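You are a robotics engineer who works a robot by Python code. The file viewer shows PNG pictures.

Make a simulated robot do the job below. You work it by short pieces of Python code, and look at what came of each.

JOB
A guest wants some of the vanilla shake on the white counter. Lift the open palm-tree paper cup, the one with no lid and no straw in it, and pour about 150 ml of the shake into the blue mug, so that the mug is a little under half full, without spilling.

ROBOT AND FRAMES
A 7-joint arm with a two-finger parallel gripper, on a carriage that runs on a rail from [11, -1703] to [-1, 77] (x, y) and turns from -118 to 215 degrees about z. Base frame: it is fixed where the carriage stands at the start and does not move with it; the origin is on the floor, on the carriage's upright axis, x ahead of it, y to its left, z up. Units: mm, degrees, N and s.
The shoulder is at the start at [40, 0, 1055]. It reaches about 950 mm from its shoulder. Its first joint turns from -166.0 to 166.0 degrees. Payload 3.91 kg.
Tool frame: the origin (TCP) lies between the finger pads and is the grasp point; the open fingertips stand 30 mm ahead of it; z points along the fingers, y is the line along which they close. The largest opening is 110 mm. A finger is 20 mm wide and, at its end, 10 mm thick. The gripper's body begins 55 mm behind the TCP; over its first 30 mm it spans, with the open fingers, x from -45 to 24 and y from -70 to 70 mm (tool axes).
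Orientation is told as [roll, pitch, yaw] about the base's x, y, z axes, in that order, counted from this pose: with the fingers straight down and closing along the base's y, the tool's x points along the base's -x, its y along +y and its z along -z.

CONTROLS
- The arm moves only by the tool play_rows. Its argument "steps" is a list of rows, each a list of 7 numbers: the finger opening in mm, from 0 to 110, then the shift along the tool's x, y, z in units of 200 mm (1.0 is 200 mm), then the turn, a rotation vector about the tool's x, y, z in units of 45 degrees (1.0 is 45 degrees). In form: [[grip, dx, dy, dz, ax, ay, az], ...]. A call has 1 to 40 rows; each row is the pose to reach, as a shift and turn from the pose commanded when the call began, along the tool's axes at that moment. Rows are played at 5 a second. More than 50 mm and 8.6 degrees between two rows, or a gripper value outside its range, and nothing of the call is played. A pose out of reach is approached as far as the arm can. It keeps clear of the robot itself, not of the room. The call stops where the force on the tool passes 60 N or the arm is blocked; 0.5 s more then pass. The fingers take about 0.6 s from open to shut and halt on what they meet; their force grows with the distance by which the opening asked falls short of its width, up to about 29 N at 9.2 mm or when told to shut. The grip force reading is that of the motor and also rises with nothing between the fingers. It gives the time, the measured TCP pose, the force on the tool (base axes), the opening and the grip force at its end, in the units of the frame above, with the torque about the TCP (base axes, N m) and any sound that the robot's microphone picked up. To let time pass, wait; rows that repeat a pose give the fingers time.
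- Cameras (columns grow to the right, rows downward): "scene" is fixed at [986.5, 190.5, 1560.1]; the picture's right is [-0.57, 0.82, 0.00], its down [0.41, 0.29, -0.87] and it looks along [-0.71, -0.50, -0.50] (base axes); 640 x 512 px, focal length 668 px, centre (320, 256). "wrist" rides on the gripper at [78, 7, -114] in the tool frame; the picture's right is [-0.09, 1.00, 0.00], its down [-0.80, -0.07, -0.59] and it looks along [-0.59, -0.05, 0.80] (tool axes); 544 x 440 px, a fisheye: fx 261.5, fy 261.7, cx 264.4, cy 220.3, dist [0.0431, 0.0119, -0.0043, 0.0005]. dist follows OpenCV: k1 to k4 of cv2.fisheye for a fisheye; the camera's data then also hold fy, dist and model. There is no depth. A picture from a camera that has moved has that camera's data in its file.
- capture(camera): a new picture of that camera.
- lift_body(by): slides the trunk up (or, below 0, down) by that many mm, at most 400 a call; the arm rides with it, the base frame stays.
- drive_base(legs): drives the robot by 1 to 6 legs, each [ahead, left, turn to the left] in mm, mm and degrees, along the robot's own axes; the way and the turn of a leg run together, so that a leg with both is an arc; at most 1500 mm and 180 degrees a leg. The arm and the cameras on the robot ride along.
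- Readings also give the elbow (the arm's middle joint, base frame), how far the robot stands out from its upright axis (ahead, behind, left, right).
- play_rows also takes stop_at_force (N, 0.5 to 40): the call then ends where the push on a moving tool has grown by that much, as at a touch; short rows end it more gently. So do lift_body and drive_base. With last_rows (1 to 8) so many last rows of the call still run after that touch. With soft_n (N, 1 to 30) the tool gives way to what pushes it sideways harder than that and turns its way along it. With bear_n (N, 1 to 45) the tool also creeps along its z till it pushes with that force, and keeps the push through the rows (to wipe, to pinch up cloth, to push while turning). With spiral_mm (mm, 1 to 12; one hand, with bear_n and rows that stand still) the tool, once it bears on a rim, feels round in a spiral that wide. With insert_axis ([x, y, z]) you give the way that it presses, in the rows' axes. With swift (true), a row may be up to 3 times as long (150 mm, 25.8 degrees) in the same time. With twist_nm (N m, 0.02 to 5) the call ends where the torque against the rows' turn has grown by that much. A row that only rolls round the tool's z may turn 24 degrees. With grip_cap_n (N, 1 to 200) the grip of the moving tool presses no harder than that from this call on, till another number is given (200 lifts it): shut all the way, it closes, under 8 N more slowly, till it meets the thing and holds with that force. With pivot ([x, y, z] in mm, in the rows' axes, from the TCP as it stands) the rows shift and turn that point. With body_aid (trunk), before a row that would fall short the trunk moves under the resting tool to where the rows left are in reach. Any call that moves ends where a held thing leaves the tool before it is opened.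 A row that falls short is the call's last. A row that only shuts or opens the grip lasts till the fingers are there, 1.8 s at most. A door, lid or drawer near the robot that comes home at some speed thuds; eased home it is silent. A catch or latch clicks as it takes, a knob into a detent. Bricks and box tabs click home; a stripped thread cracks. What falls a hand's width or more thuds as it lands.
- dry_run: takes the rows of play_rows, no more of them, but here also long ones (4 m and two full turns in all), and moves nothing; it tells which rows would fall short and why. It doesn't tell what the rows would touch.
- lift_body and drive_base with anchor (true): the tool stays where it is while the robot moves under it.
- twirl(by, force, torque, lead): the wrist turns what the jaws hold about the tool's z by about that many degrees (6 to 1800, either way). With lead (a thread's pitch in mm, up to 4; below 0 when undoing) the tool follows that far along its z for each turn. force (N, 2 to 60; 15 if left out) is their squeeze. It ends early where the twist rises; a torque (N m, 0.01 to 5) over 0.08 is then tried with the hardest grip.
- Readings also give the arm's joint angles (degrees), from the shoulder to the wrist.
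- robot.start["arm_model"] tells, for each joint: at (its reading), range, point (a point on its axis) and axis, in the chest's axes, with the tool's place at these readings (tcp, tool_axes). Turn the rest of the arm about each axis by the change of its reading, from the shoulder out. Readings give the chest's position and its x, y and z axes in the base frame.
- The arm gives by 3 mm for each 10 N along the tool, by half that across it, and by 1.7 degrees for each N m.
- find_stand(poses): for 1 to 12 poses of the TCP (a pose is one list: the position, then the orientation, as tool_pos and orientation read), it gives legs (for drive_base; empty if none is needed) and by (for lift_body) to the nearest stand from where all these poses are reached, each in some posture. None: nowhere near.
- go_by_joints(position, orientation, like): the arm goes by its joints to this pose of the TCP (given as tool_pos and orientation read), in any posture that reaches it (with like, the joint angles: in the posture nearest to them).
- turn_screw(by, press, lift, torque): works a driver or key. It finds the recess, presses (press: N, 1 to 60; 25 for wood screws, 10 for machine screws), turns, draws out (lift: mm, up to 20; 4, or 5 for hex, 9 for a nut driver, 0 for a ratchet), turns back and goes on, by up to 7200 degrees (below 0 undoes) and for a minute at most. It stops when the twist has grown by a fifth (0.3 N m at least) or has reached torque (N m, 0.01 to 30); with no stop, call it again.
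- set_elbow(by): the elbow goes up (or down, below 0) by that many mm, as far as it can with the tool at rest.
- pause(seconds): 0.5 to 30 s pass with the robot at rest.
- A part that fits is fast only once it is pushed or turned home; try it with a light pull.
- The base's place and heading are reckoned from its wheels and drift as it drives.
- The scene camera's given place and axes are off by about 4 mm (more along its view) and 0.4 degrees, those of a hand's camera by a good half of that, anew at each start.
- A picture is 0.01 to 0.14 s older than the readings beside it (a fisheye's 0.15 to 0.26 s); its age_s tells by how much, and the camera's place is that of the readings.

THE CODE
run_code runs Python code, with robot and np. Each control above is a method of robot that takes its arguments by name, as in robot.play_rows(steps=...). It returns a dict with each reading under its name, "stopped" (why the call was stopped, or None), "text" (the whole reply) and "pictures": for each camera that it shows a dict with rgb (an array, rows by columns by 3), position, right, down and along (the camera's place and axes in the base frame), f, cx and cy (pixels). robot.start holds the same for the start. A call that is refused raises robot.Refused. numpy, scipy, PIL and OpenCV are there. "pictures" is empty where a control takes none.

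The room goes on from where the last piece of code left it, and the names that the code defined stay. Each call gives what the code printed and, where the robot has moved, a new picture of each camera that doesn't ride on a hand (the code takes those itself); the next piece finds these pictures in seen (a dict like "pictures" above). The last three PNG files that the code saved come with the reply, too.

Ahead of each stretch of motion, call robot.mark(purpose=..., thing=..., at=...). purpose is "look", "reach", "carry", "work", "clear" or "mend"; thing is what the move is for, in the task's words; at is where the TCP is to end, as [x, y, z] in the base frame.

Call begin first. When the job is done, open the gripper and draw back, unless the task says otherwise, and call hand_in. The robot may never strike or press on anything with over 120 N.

Request:
begin()

```text
The code runs in /workdir/runs/start0.
time: 0.0
tool_pos: [251.5, -309.7, 1354.3]
orientation: [0.0, -0.1, 0.0]
contact_force: [0.2, -0.9, 0.2]
moment: [-0.01, -0.02, 0.01]
opening: 110.0
grasp_force: 0.1
joint angles: [58.0, -0.4, 2.3, 76.4, 0.0, 104.0, -55.7]
elbow: [58.8, -29.6, 1433.4]
trunk travel left (down, up): [-500.0, 90.0]
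robot x, y, heading: [2.7, 0.7, -0.1]
stands out: [305.0, 209.0, 288.0, 1914.0]
chest position: [-0.4, -0.3, 1054.6]
chest axes: [[1.0, 0.0, 0.0], [0.0, 1.0, 0.0], [0.0, 0.0, 1.0]]
at 0 s; pictures: scene
```

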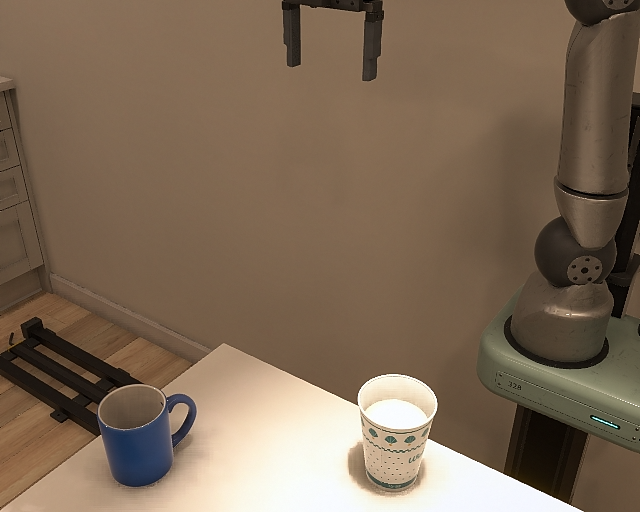

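```python
from PIL import Image
s=robot.start
for k,v in s.items():
    if k not in('pictures','text'): print(k,v)
for c,p in s['pictures'].items():
    print(c,{k:v for k,v in p.items() if k!='rgb'})
sc=robot.capture(camera='scene')
print(sc.keys())
w=robot.capture(camera='wrist')
print(w['text'])
P0=sc['pictures']['scene']; W0=w['pictures']['wrist']
print({k:v for k,v in W0.items() if k!='rgb'})
Image.fromarray(W0['rgb']).resize((1088,880),Image.LANCZOS).save('w0.png')
Image.fromarray(P0['rgb']).crop((70,360,230,512)).resize((960,912),Image.BICUBIC).save('mug.png')
Image.fromarray(P0['rgb']).crop((320,360,480,512)).resize((960,912),Image.BICUBIC).save('cup.png')
```

```text
stopped None
time 0.0
tool_pos [251.5, -309.7, 1354.3]
orientation [0.0, -0.1, 0.0]
contact_force [0.2, -0.9, 0.2]
moment [-0.01, -0.02, 0.01]
opening 110.0
grasp_force 0.1
joint angles [58.0, -0.4, 2.3, 76.4, 0.0, 104.0, -55.7]
elbow [58.8, -29.6, 1433.4]
trunk travel left (down, up) [-500.0, 90.0]
robot x, y, heading [2.7, 0.7, -0.1]
stands out [305.0, 209.0, 288.0, 1914.0]
chest position [-0.4, -0.3, 1054.6]
chest axes [[1.0, 0.0, 0.0], [0.0, 1.0, 0.0], [0.0, 0.0, 1.0]]
arm_model {'at': [58.03, -0.37, 2.27, 76.36, 0.02, 104.01, -55.75], 'range': [[-164.0, 164.0], [-84.0, 118.0], [-147.0, 147.0], [2.0, 147.0], [-164.0, 164.0], [-115.0, 115.0], [-172.0, 172.0]], 'point': [[40.0, 0.0, -160.0], [40.0, 0.0, 0.0], [39.6, 0.6, 114.0], [60.0, -29.2, 380.2], [117.7, -114.0, 444.8], [251.4, -310.3, 504.1], [251.4, -310.3, 434.1]], 'axis': [[0.0, 0.0, -1.0], [0.8483, 0.5295, 0.0], [-0.0034, 0.0055, 1.0], [0.8267, 0.5627, -0.0003], [0.546, -0.8021, 0.2421], [0.8267, 0.5627, 0.0], [0.0, 0.0, -1.0]], 'slides': [False, False, False, False, False, False, False], 'tcp': [251.4, -310.3, 299.1], 'tool_axes': [[-1.0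, 0.0002, 0.0], [0.0002, 1.0, 0.0], [0.0, 0.0, -1.0]]}
scene {'position': array([ 986.5,  190.5, 1560.1]), 'right': array([-0.5724,  0.82  ,  0.    ]), 'down': array([ 0.4113,  0.2871, -0.8651]), 'along': array([-0.7093, -0.4952, -0.5016]), 'f': 667.9, 'cx': 320.0, 'cy': 256.0, 'age_s': 0.12}
wrist {'position': array([ 173.5, -303.4, 1469.3]), 'right': array([9.010e-02, 9.959e-01, 2.000e-04]), 'down': array([ 0.7998, -0.0725,  0.5958]), 'along': array([ 0.5934, -0.0534, -0.8032]), 'f': 261.5, 'cx': 264.4, 'cy': 220.3, 'fy': 261.7, 'dist': array([ 0.0431,  0.0119, -0.0043,  0.0005]), 'model': 'fisheye', 'age_s': 0.157}
dict_keys(['stopped', 'text', 'taken', 'pictures'])
taken
{'position': array([ 173.5, -303.4, 1469.3]), 'right': array([9.010e-02, 9.959e-01, 2.000e-04]), 'down': array([ 0.7998, -0.0725,  0.5958]), 'along': array([ 0.5934, -0.0534, -0.8032]), 'f': 261.5, 'cx': 264.4, 'cy': 220.3, 'fy': 261.7, 'dist': array([ 0.0431,  0.0119, -0.0043,  0.0005]), 'model': 'fisheye', 'age_s': 0.157}
at 0 s; pictures: w0.png, mug.png, cup.png
```

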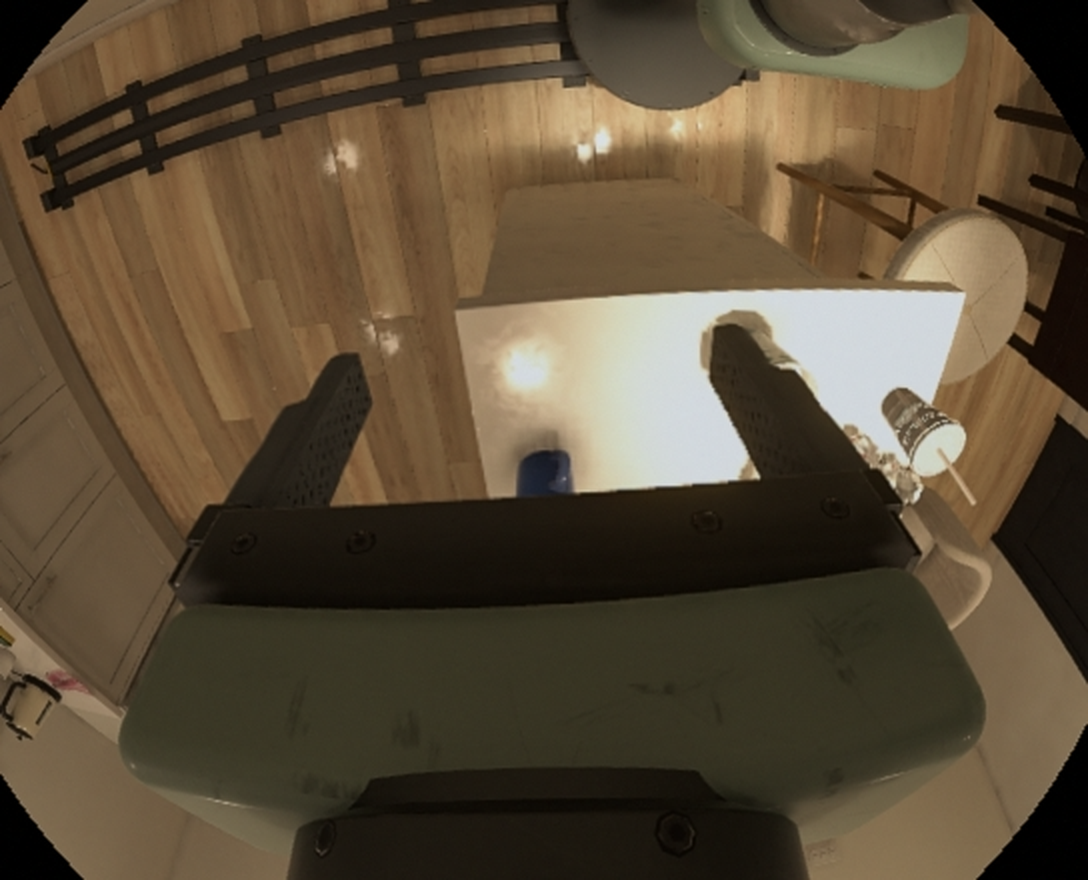

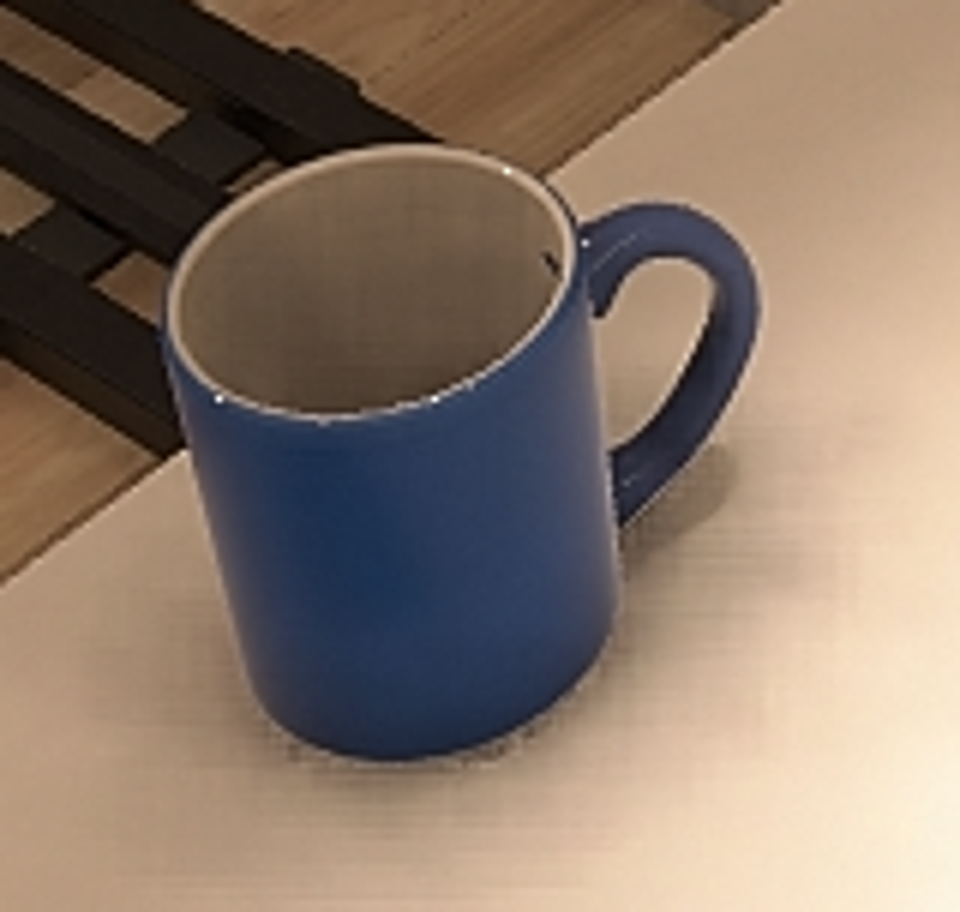

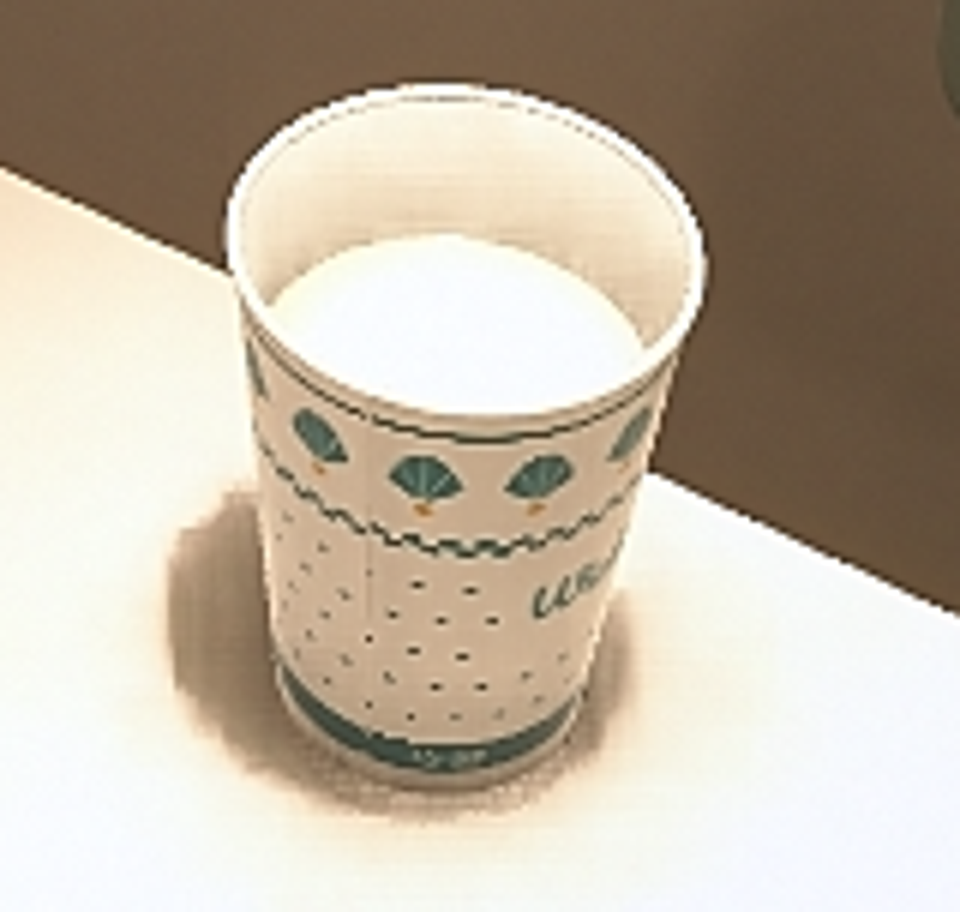

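```python
import cv2
from scipy.optimize import least_squares
from scipy.spatial.transform import Rotation as Rot
def camR(p):
    R=np.array([p['right'],p['down'],p['along']],float)
    u,s_,vt=np.linalg.svd(R); return u@vt
def ray(p,u,v):
    R=camR(p)
    if p.get('model')=='fisheye':
        x=(u-p['cx'])/p['f'];y=(v-p['cy'])/p['fy'];td=np.hypot(x,y);t=td;k=p['dist']
        for i in range(30): t=td/(1+k[0]*t**2+k[1]*t**4+k[2]*t**6+k[3]*t**8)
        d=np.array([x/td*np.sin(t),y/td*np.sin(t),np.cos(t)])
    else:
        d=np.array([(u-p['cx'])/p['f'],(v-p['cy'])/p['f'],1.]);d/=np.linalg.norm(d)
    return np.array(p['position'],float),R.T@d
def proj(p,X):
    X=np.atleast_2d(X);c=(X-np.array(p['position']))@camR(p).T
    if p.get('model')=='fisheye':
        r=np.hypot(c[:,0],c[:,1]);t=np.arctan2(r,c[:,2]);k=p['dist']
        td=t*(1+k[0]*t**2+k[1]*t**4+k[2]*t**6+k[3]*t**8)
        return np.c_[p['cx']+p['f']*td*c[:,0]/r,p['cy']+p['fy']*td*c[:,1]/r]
    return np.c_[p['cx']+p['f']*c[:,0]/c[:,2],p['cy']+p['f']*c[:,1]/c[:,2]]
def tri(*rs):
    A=np.zeros((3,3));b=np.zeros(3)
    for o,d in rs:
        M=np.eye(3)-np.outer(d,d);A+=M;b+=M@o
    X=np.linalg.solve(A,b)
    return X,[np.linalg.norm(np.cross(X-o,d)) for o,d in rs]
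def onz(p,u,v,z):
    o,d=ray(p,u,v);return o+d*(z-o[2])/d[2]
def crop(p,box,sc,name,pts=None):
    im=Image.fromarray(p['rgb'] if isinstance(p,dict) else p).crop(box).resize(((box[2]-box[0])*sc,(box[3]-box[1])*sc),Image.BICUBIC)
    a=np.array(im)
    if pts is not None:
        for (u,v) in pts:
            cv2.circle(a,(int(round((u+.5-box[0])*sc-.5)),int(round((v+.5-box[1])*sc-.5))),1,(255,0,0),-1)
    Image.fromarray(a).save(name)
X,e=tri(ray(P0,224,343),ray(W0,227.7,155));print(X,e)
for z in [X[2]]:
    print('corner2',onz(W0,482,146,z),'edge',onz(P0,580,511,z),onz(P0,0,507,z),onz(W0,244,248,z),onz(W0,466,200,z))
    print('cup',onz(P0,392,475,z),'mug',onz(P0,142,467,z),'lidded',onz(W0,450,205,z), onz(W0,430,225,z),onz(W0,375,235,z))
crop(W0,(330,130,500,270),6,'a.png')
crop(W0,(210,135,310,255),8,'b.png')
crop(P0,(204,330,244,360),20,'c.png')
```

```text
[ 389.91800621 -406.6849128   921.28846625] [np.float64(1.277957197165836), np.float64(1.2779571971659256)]
corner2 [386.44037211 256.56725047 921.28846625] edge [391.27565134 139.52595138 921.28846625] [ 769.73144944 -412.34326764  921.28846625] [ 670.87496698 -406.56089793  921.28846625] [557.82306445 260.58843473 921.28846625]
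cup [468.96398129 -63.84868355 921.28846625] mug [ 634.6068724  -323.10660523  921.28846625] lidded [571.96968769 203.6918021  921.28846625] [640.70885875 153.30289787 921.28846625] [659.66602585 -27.16503036 921.28846625]
at 0 s; pictures: a.png, b.png, c.png
```

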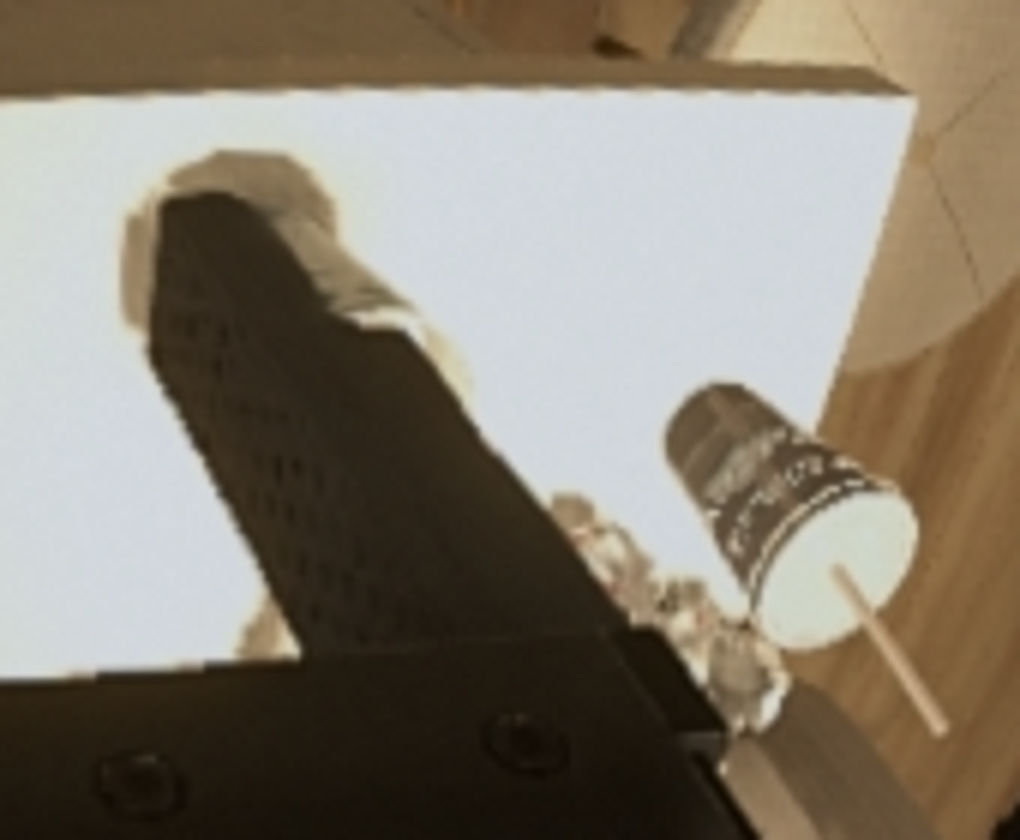

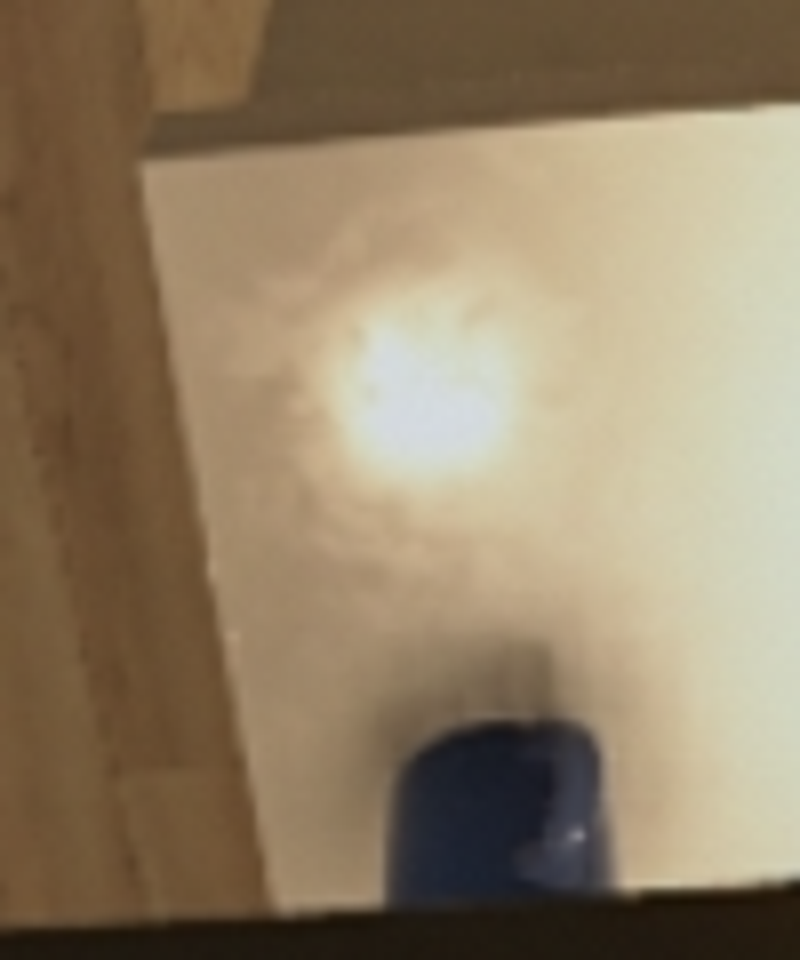

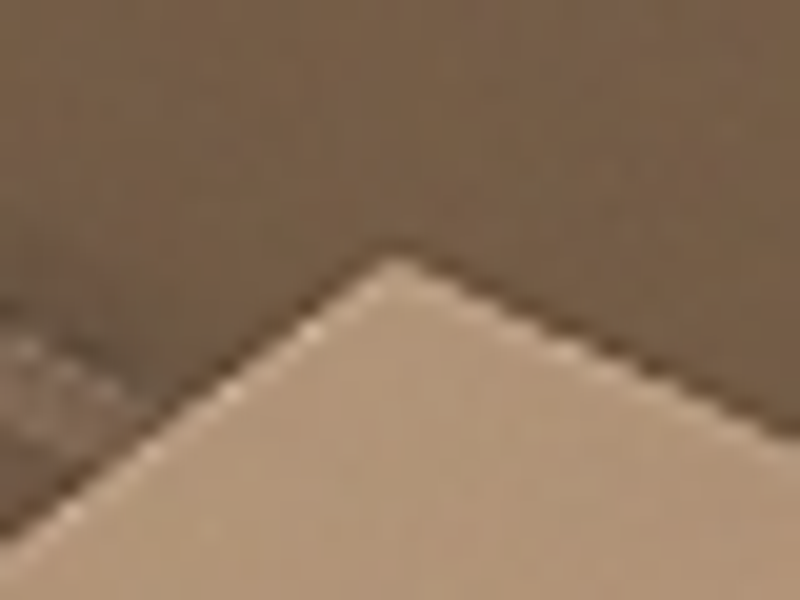

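```python
X,e=tri(ray(P0,204+396/20-.5,330+252/20-.5),ray(W0,210+141/8-.5,135+160/8-.5));print(X,e)
ZT=X[2]
ims=[robot.capture(camera='scene')['pictures']['scene']['rgb'].astype(float) for i in range(6)]
P0=dict(P0);P0['rgb']=np.mean(ims,0).round().astype(np.uint8)
def px(l,o,s): return np.array(l,float)/s+np.array(o)-.5
def circ(c,r,z,n=90):
    t=np.linspace(0,2*np.pi,n,endpoint=False);return np.c_[c[0]+r*np.cos(t),c[1]+r*np.sin(t),np.full(n,z)]
def rres(p,pts,c,r,z): return [np.linalg.norm(onz(p,u,v,z)[:2]-c)-r for u,v in pts]
cup_rim=px([(450,83),(228,228),(707,272),(300,122),(600,128),(670,190),(250,168),(370,92),(530,95),(495,424),(400,412),(310,366),(590,405),(660,358)],(320,360),6)
cup_base=px([(440,787),(380,778),(330,754),(295,722),(500,780),(550,755),(575,728)],(320,360),6)
cup_liq=px([(440,235),(272,305),(642,345),(330,258),(380,241),(520,246),(590,282)],(320,360),6)
def f(x): return rres(P0,cup_rim,x[:2],x[2],ZT+x[3])+rres(P0,cup_base,x[:2],x[4],ZT)+rres(P0,cup_liq,x[:2],x[5],ZT+x[6])
r=least_squares(f,[469,-64,45,110,30,40,80]);print('cup',r.x.round(1),np.round(r.fun,1));cx=r.x
crop(P0,(320,360,480,512),6,'cup.png',np.vstack([proj(P0,circ(cx[:2],cx[2],ZT+cx[3])),proj(P0,circ(cx[:2],cx[4],ZT)),proj(P0,circ(cx[:2],cx[5],ZT+cx[6]))]))
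mug_rim=px([(400,141),(163,320),(582,245),(250,192),(190,250),(500,157),(555,190),(330,425),(220,403),(435,403),(530,340)],(70,360),6)
mug_base=px([(390,762),(320,752),(270,725),(460,752),(540,715),(595,665)],(70,360),6)
def f(x): return rres(P0,mug_rim,x[:2],x[2],ZT+x[3])+rres(P0,mug_base,x[:2],x[4],ZT+2)
r=least_squares(f,[634,-323,42,95,40]);print('mug',r.x.round(1),np.round(r.fun,1));mx=r.x
crop(P0,(70,360,230,512),6,'mug.png',np.vstack([proj(P0,circ(mx[:2],mx[2],ZT+mx[3])),proj(P0,circ(mx[:2],mx[4],ZT+2))]))
crop(W0,(210,130,430,270),5,'a.png',np.vstack([proj(W0,circ(mx[:2],mx[4],ZT+2)),proj(W0,circ(cx[:2],cx[2],ZT+cx[3])),proj(W0,circ(cx[:2],cx[4],ZT))]))
print('handle',onz(P0,70+760/6,360+300/6,ZT+60))
```

```text
[ 388.87335044 -408.2986896   921.43005314] [np.float64(1.8840885567816414), np.float64(1.8840885567817909)]
cup [461.9 -68.8  45.9 112.4  32.7  38.5  80. ] [ 1.3 -1.1  0.2 -0.3 -0.6 -1.4 -0.9  0.7  1.1  1.2  0.9 -0.8  0.5 -0.8
 -0.3  0.1  0.3  0.4 -0.2 -0.2 -0.2 -0.2  0.2 -0.2 -0.2 -0.3  0.4  0.1]
mug [ 628.8 -329.3   39.5   92.7   40.1] [ 0.7 -0.1  0.8 -0.2 -0.8 -0.3  0.2  0.3  0.2  0.1 -0.9  0.2  0.2  0.3
  0.2 -0.3 -0.5]
handle [ 566.52348802 -288.57574601  981.43005314]
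at 0 s; pictures: cup.png, mug.png, a.png
```

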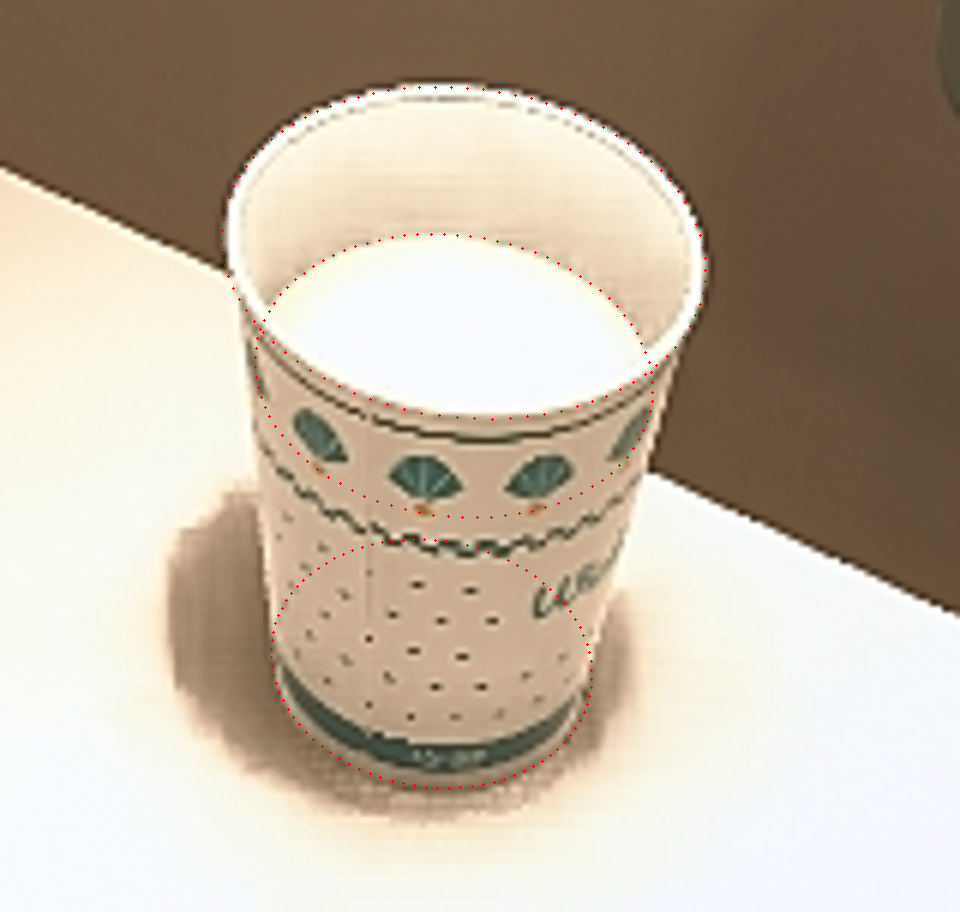

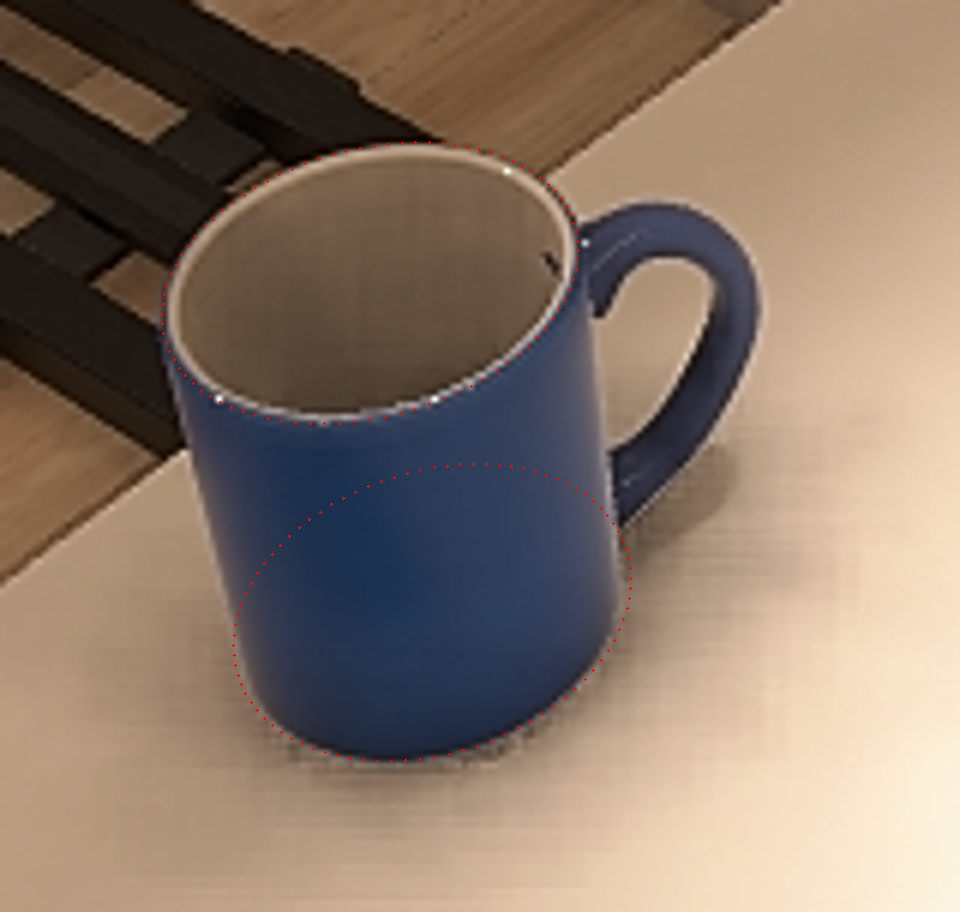

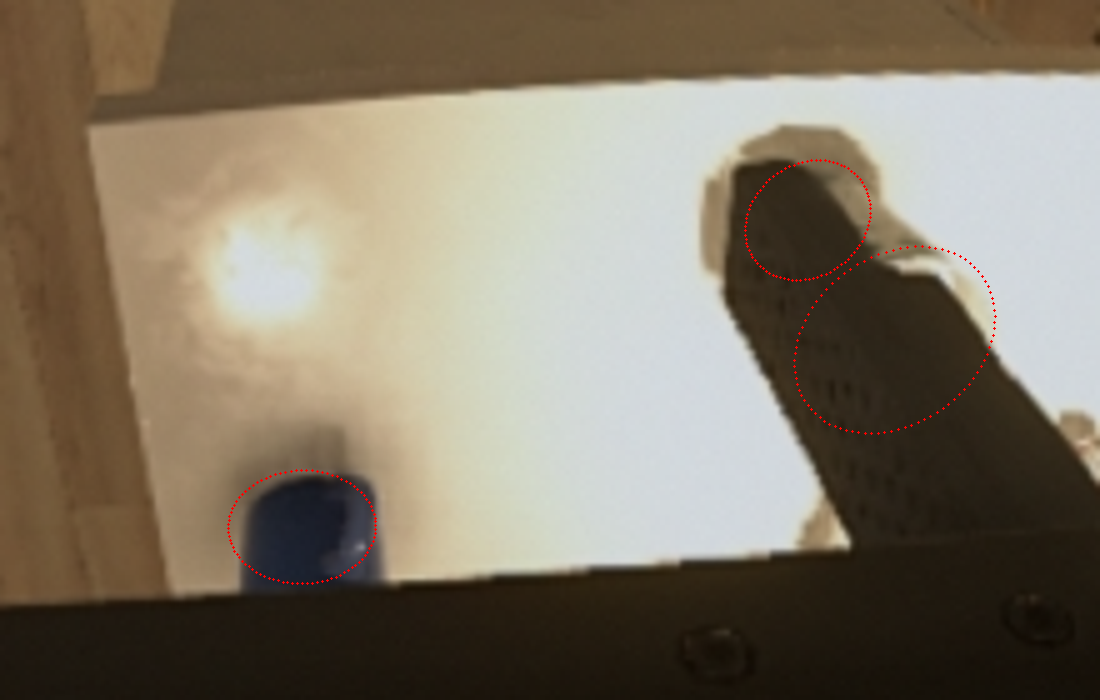

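```python
am=robot.start['arm_model']
AT=np.array(am['at']);PT=np.array(am['point']);AX=np.array(am['axis']);AX/=np.linalg.norm(AX,axis=1)[:,None];RG=np.array(am['range'])
R0=np.diag([-1.,1,-1])
def fk(q,chest=np.array([-0.4,-0.3,1054.6])):
    R=np.eye(3);t=np.zeros(3);pts=[];axs=[]
    for i in range(7):
        pts.append(R@PT[i]+t+chest);axs.append(R@AX[i])
        Ri=Rot.from_rotvec(AX[i]*np.radians(q[i]-AT[i])).as_matrix()
        t=t+R@(PT[i]-Ri@PT[i]);R=R@Ri
    return R@np.array(am['tcp'])+t+chest,R@np.array(am['tool_axes']).T,np.array(pts),np.array(axs)
def ik(p,R,q,n=30):
    q=np.array(q,float)
    for i in range(n):
        p0,Rr,pts,axs=fk(q)
        e=np.r_[(p-p0)/300,Rot.from_matrix(R@Rr.T).as_rotvec()]
        if np.linalg.norm(e)<1e-4:break
        J=np.vstack([np.cross(axs,p0-pts).T/300,axs.T])
        q=np.clip(q+np.degrees(J.T@np.linalg.solve(J@J.T+1e-3*np.eye(6),e)),RG[:,0],RG[:,1])
    return q,np.linalg.norm(e)*300
def o2R(o): return Rot.from_euler('xyz',o,degrees=True).as_matrix()@R0
def R2o(R): return Rot.from_matrix(R@R0.T).as_euler('xyz',degrees=True)
def side(yaw,down):
    a,d=np.radians([yaw,down]);h=np.array([np.cos(a),np.sin(a),0]);u=np.array([0,0,1.])
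    z=h*np.cos(d)-u*np.sin(d);x=h*np.sin(d)+u*np.cos(d);return np.c_[x,np.cross(z,x),z]
def tiltR(yaw,th): # th>0 tips to the left of the heading
    a=np.radians(yaw);return Rot.from_rotvec(-np.array([np.cos(a),np.sin(a),0])*np.radians(th)).as_matrix()
def slerp(Ra,Rb,s): return Rot.from_rotvec(Rot.from_matrix(Rb@Ra.T).as_rotvec()*s).as_matrix()@Ra
def torows(path,p0,Ra,g):
    return [[float(g)]+list(map(float,Ra.T@(p-p0)/200))+list(map(float,np.degrees(Rot.from_matrix(Ra.T@R).as_rotvec())/45)) for p,R in path]
def ss(s): s=np.clip(s,0,1);return s*s*(3-2*s)
ps=np.array(s['tool_pos']);Rs=o2R(s['orientation'])
C=np.array([464,-68.]);M=np.array([631,-327.])
for yaw,down in [(45,20),(60,15),(60,20),(75,15)]:
  for yp,sg in [(10,1),(30,1),(30,-1),(60,-1)]:
    Rg=side(yaw,down);pg=np.r_[C,922+55];pp=pg-Rg[:,2]*110+[0,0,30]
    q=AT.copy();out=[];em=0
    for t in np.linspace(0,1,30): q,e=ik(ps+(pp-ps)*t,slerp(Rs,Rg,t),q);em=max(em,e)
    out.append(q.round())
    for t in np.linspace(0,1,5): q,e=ik(pp+(pg-pp)*t,Rg,q);em=max(em,e)
    out.append(q.round());el=fk(q)[2][[3,5]].round()
    l=np.array([-np.sin(np.radians(yp)),np.cos(np.radians(yp))])
    pm=np.r_[M-sg*l*75,922+150]
    for t in np.linspace(0,1,15): q,e=ik(pg+(pm-pg)*t,side(yaw+(yp-yaw)*t,down),q);em=max(em,e)
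    out.append(q.round())
    for t in np.linspace(0,1,15): q,e=ik(pm,tiltR(yp,sg*80*t)@side(yp,down),q);em=max(em,e)
    out.append(q.round())
    print(yaw,down,yp,sg,round(em,1),*out,el.tolist())
```

```text
45 20 10 1 0.0 [ 54.  16.   2. 135.  74.  76.  30.] [ 44.  27.   9. 135.  91.  64.  19.] [47. 42.  1. 82. 90. 51. 62.] [ 38.  40.  -6.  97. 138.  54. -50.] [[192.0, -138.0, 1376.0], [328.0, -204.0, 1047.0]]
45 20 30 1 0.0 [ 54.  16.   2. 135.  74.  76.  30.] [ 44.  27.   9. 135.  91.  64.  19.] [47. 53.  0. 60. 76. 70. 71.] [ 52.  48.  10.  83. 107.  57. -37.] [[192.0, -138.0, 1376.0], [328.0, -204.0, 1047.0]]
45 20 30 -1 0.0 [ 54.  16.   2. 135.  74.  76.  30.] [ 44.  27.   9. 135.  91.  64.  19.] [ 46.  32.   4. 100.  84.  62.  52.] [ 49.  46.   6.  86.  81.  88. 129.] [[192.0, -138.0, 1376.0], [328.0, -204.0, 1047.0]]
45 20 60 -1 1.0 [ 54.  16.   2. 135.  74.  76.  30.] [ 44.  27.   9. 135.  91.  64.  19.] [49. 46.  4. 75. 62. 92. 56.] [ 50.  62.  11.  54.  62. 115. 141.] [[192.0, -138.0, 1376.0], [328.0, -204.0, 1047.0]]
60 15 10 1 0.0 [ 52.  27.   1. 121.  65.  87.  30.] [ 43.  33.   7. 126.  77.  75.  22.] [47. 43.  0. 84. 97. 55. 56.] [ 39.  41.  -7.  95. 132.  58. -46.] [[219.0, -160.0, 1352.0], [365.0, -239.0, 1030.0]]
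60 15 30 1 0.0 [ 52.  27.   1. 121.  65.  87.  30.] [ 43.  33.   7. 126.  77.  75.  22.] [47. 54. -0. 62. 82. 72. 67.] [ 50.  50.   6.  79. 103.  63. -32.] [[219.0, -160.0, 1352.0], [365.0, -239.0, 1030.0]]
60 15 30 -1 0.0 [ 52.  27.   1. 121.  65.  87.  30.] [ 43.  33.   7. 126.  77.  75.  22.] [ 46.  34.   3. 101.  89.  66.  48.] [ 49.  44.   5.  90.  86.  85. 127.] [[219.0, -160.0, 1352.0], [365.0, -239.0, 1030.0]]
60 15 60 -1 0.0 [ 52.  27.   1. 121.  65.  87.  30.] [ 43.  33.   7. 126.  77.  75.  22.] [49. 47.  3. 75. 67. 95. 55.] [ 46.  59.   1.  60.  71. 115. 137.] [[219.0, -160.0, 1352.0], [365.0, -239.0, 1030.0]]
60 20 10 1 0.0 [ 51.  24.   2. 121.  63.  84.  33.] [ 42.  31.   8. 126.  75.  70.  25.] [46. 42. -1. 82. 91. 52. 62.] [ 37.  40.  -8.  97. 138.  55. -50.] [[211.0, -149.0, 1362.0], [368.0, -235.0, 1047.0]]
60 20 30 1 0.0 [ 51.  24.   2. 121.  63.  84.  33.] [ 42.  31.   8. 126.  75.  70.  25.] [46. 53. -1. 60. 77. 71. 71.] [ 51.  47.   9.  83. 107.  58. -36.] [[211.0, -149.0, 1362.0], [368.0, -235.0, 1047.0]]
60 20 30 -1 0.0 [ 51.  24.   2. 121.  63.  84.  33.] [ 42.  31.   8. 126.  75.  70.  25.] [ 45.  32.   3. 100.  85.  63.  52.] [ 48.  46.   5.  86.  82.  89. 129.] [[211.0, -149.0, 1362.0], [368.0, -235.0, 1047.0]]
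60 20 60 -1 1.1 [ 51.  24.   2. 121.  63.  84.  33.] [ 42.  31.   8. 126.  75.  70.  25.] [48. 46.  3. 75. 63. 92. 56.] [ 50.  62.  11.  54.  62. 115. 141.] [[211.0, -149.0, 1362.0], [368.0, -235.0, 1047.0]]
75 15 10 1 0.0 [ 48.  34.   2. 107.  56.  96.  33.] [ 40.  37.   6. 116.  64.  82.  26.] [46. 43. -1. 84. 98. 55. 56.] [ 38.  41.  -8.  95. 132.  58. -45.] [[241.0, -164.0, 1334.0], [413.0, -259.0, 1030.0]]
75 15 30 1 0.0 [ 48.  34.   2. 107.  56.  96.  33.] [ 40.  37.   6. 116.  64.  82.  26.] [47. 54. -1. 62. 82. 72. 67.] [ 49.  50.   5.  79. 104.  63. -32.] [[241.0, -164.0, 1334.0], [413.0, -259.0, 1030.0]]
75 15 30 -1 0.0 [ 48.  34.   2. 107.  56.  96.  33.] [ 40.  37.   6. 116.  64.  82.  26.] [ 45.  34.   2. 101.  90.  67.  48.] [ 48.  44.   4.  90.  86.  86. 127.] [[241.0, -164.0, 1334.0], [413.0, -259.0, 1030.0]]
75 15 60 -1 0.1 [ 48.  34.   2. 107.  56.  96.  33.] [ 40.  37.   6. 116.  64.  82.  26.] [48. 47.  2. 75. 67. 95. 55.] [ 46.  59.   0.  60.  72. 115. 137.] [[241.0, -164.0, 1334.0], [413.0, -259.0, 1030.0]]
at 0 s; pictures: none, as the robot has not moved
```

```python
YG,DN=48,15
Rg=side(YG,DN);pg=np.r_[C,922+57];pp=pg-Rg[:,2]*115+[0,0,20]
N=28
path=[(ps+(pp-ps)*ss(t)-np.r_[Rg[:2,2],0]*30*np.sin(np.pi*ss(t)),slerp(Rs,Rg,ss(t))) for t in np.arange(1,N+1)/N]
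rows=torows(path,ps,Rs,110)
d=robot.dry_run(steps=rows);print(d['text'])
q=AT.copy()
for p,R in path[::3]:
    q,e=ik(p,R,q);print(p.round(),q.round(),fk(q)[2][5].round(),round(e,1))
```

```text
every row is in reach
[ 252. -309. 1353.] [ 58.  -0.   2.  76.   0. 104. -55.] [ 252. -310. 1558.] 0.0
[ 256. -305. 1336.] [ 58.   1.   3.  78.   1. 106. -49.] [ 262. -322. 1540.] 0.0
[ 264. -295. 1303.] [ 58.   4.   3.  81.   5. 109. -37.] [ 277. -344. 1502.] 0.0
[ 276. -280. 1259.] [ 58.   7.   2.  86.  12. 110. -22.] [ 289. -370. 1443.] 0.0
[ 294. -260. 1209.] [ 58.  10.   1.  94.  22. 108.  -6.] [ 291. -390. 1367.] 0.0
[ 317. -234. 1157.] [ 58.  13.  -1. 104.  34. 103.   8.] [ 284. -392. 1283.] 0.0
[ 343. -204. 1108.] [ 57.  16.  -1. 115.  47.  95.  18.] [ 273. -372. 1203.] 0.0
[ 366. -177. 1067.] [ 56.  19.  -1. 124.  59.  88.  23.] [ 264. -340. 1138.] 0.0
[ 383. -158. 1039.] [ 55.  21.  -0. 130.  69.  83.  25.] [ 259. -310. 1097.] 0.0
[ 390. -151. 1029.] [ 54.  23.   0. 132.  73.  81.  25.] [ 257. -298. 1082.] 0.0
at 0 s; pictures: scene
```

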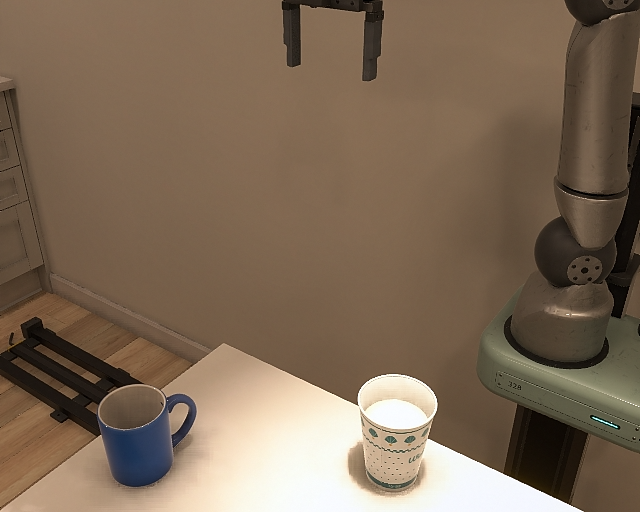

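```python
robot.mark(purpose='reach',thing='open palm-tree paper cup',at=[float(v) for v in pg])
r=robot.play_rows(steps=rows);print(r['text'])
cur=path[-1];RA=r
def cap(c,n=4):
    l=[robot.capture(camera=c)['pictures'][c] for i in range(n)]
    p=dict(l[-1]);p['rgb']=np.mean([a['rgb'].astype(float) for a in l],0).round().astype(np.uint8);return p
W1=cap('wrist');P1=cap('scene')
print(cur[0],R2o(cur[1]),{k:v for k,v in W1.items() if k!='rgb'})
crop(W1,(0,0,544,440),2,'w1.png',np.vstack([proj(W1,circ(cx[:2],cx[2],ZT+cx[3])),proj(W1,circ(cx[:2],cx[4],ZT)),proj(W1,circ(mx[:2],mx[2],ZT+mx[3]))]))
```

```text
time: 6.1
tool_pos: [389.8, -152.0, 1027.4]
orientation: [0.3, 74.7, -131.7]
contact_force: [0.9, 0.0, -0.2]
moment: [0.01, -0.02, -0.02]
opening: 110.0
grasp_force: 0.0
joint angles: [53.8, 22.5, -0.2, 132.1, 72.7, 81.2, 25.0]
elbow: [141.8, -145.1, 1392.3]
joints allow a turn about the tool's z of: [150.0, -200.0]
trunk travel left (down, up): [-500.0, 90.0]
robot x, y, heading: [2.7, 0.7, -0.1]
stands out: [459.0, 209.0, 288.0, 1914.0]
chest position: [-0.5, -0.3, 1054.5]
chest axes: [[1.0, 0.0, 0.0001], [0.0, 1.0, 0.0], [-0.0001, 0.0, 1.0]]
[ 389.67198861 -150.54961965 1028.76419019] [ 5.08888749e-14  7.50000000e+01 -1.32000000e+02] {'position': array([ 333.7, -222.2, 1133. ]), 'right': array([ 0.7261, -0.6826, -0.0826]), 'down': array([-0.5761, -0.5381, -0.6153]), 'along': array([ 0.3756,  0.4944, -0.7839]), 'f': 261.5, 'cx': 264.4, 'cy': 220.3, 'fy': 261.7, 'dist': array([ 0.0431,  0.0119, -0.0043,  0.0005]), 'model': 'fisheye', 'age_s': 0.165}
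at 6 s; pictures: scene, w1.png
```

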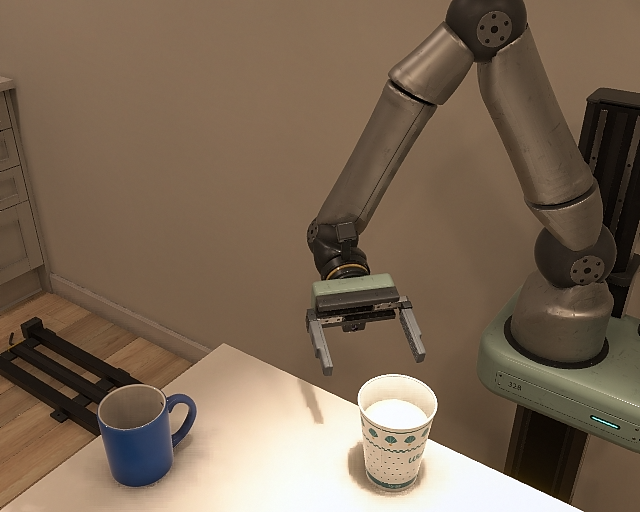

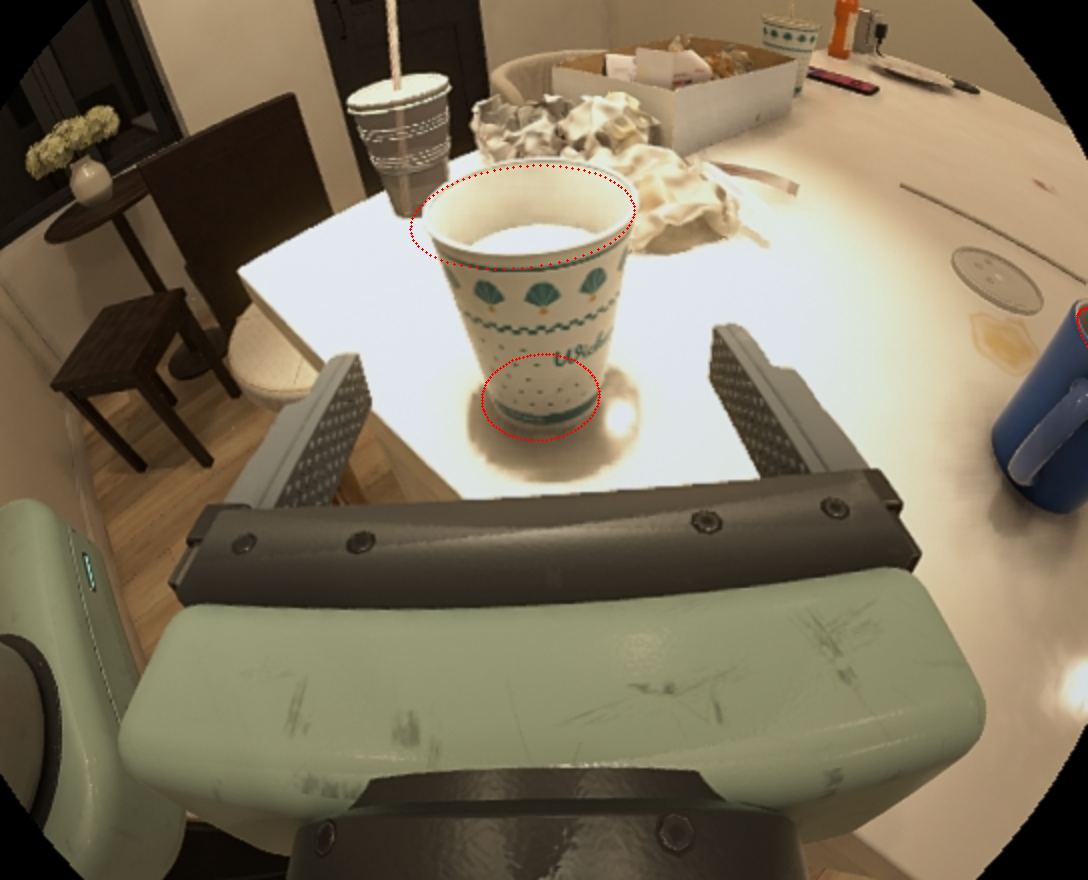

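```python
crop(W1,(195,65,335,225),7,'a.png')
crop(W1,(474,135,544,265),8,'b.png')
pm_=np.array(RA['tool_pos']);Rm_=o2R(RA['orientation'])
tips=np.array([pm_+Rm_@np.array([x,y,30]) for x in(-10,10) for y in(-65,-55,55,65)])
crop(P1,(300,300,440,390),8,'c.png',proj(P1,tips))
print(proj(W1,tips)*2)
```

```text
[[346.23995958 409.88254659]
 [373.42656963 407.43293357]
 [703.01576942 383.47477725]
 [731.52254981 381.89960274]
 [329.93806454 358.28809212]
 [358.44296675 354.92380616]
 [708.48055825 327.95998118]
 [738.61807411 326.8714022 ]]
at 6 s; pictures: a.png, b.png, c.png
```

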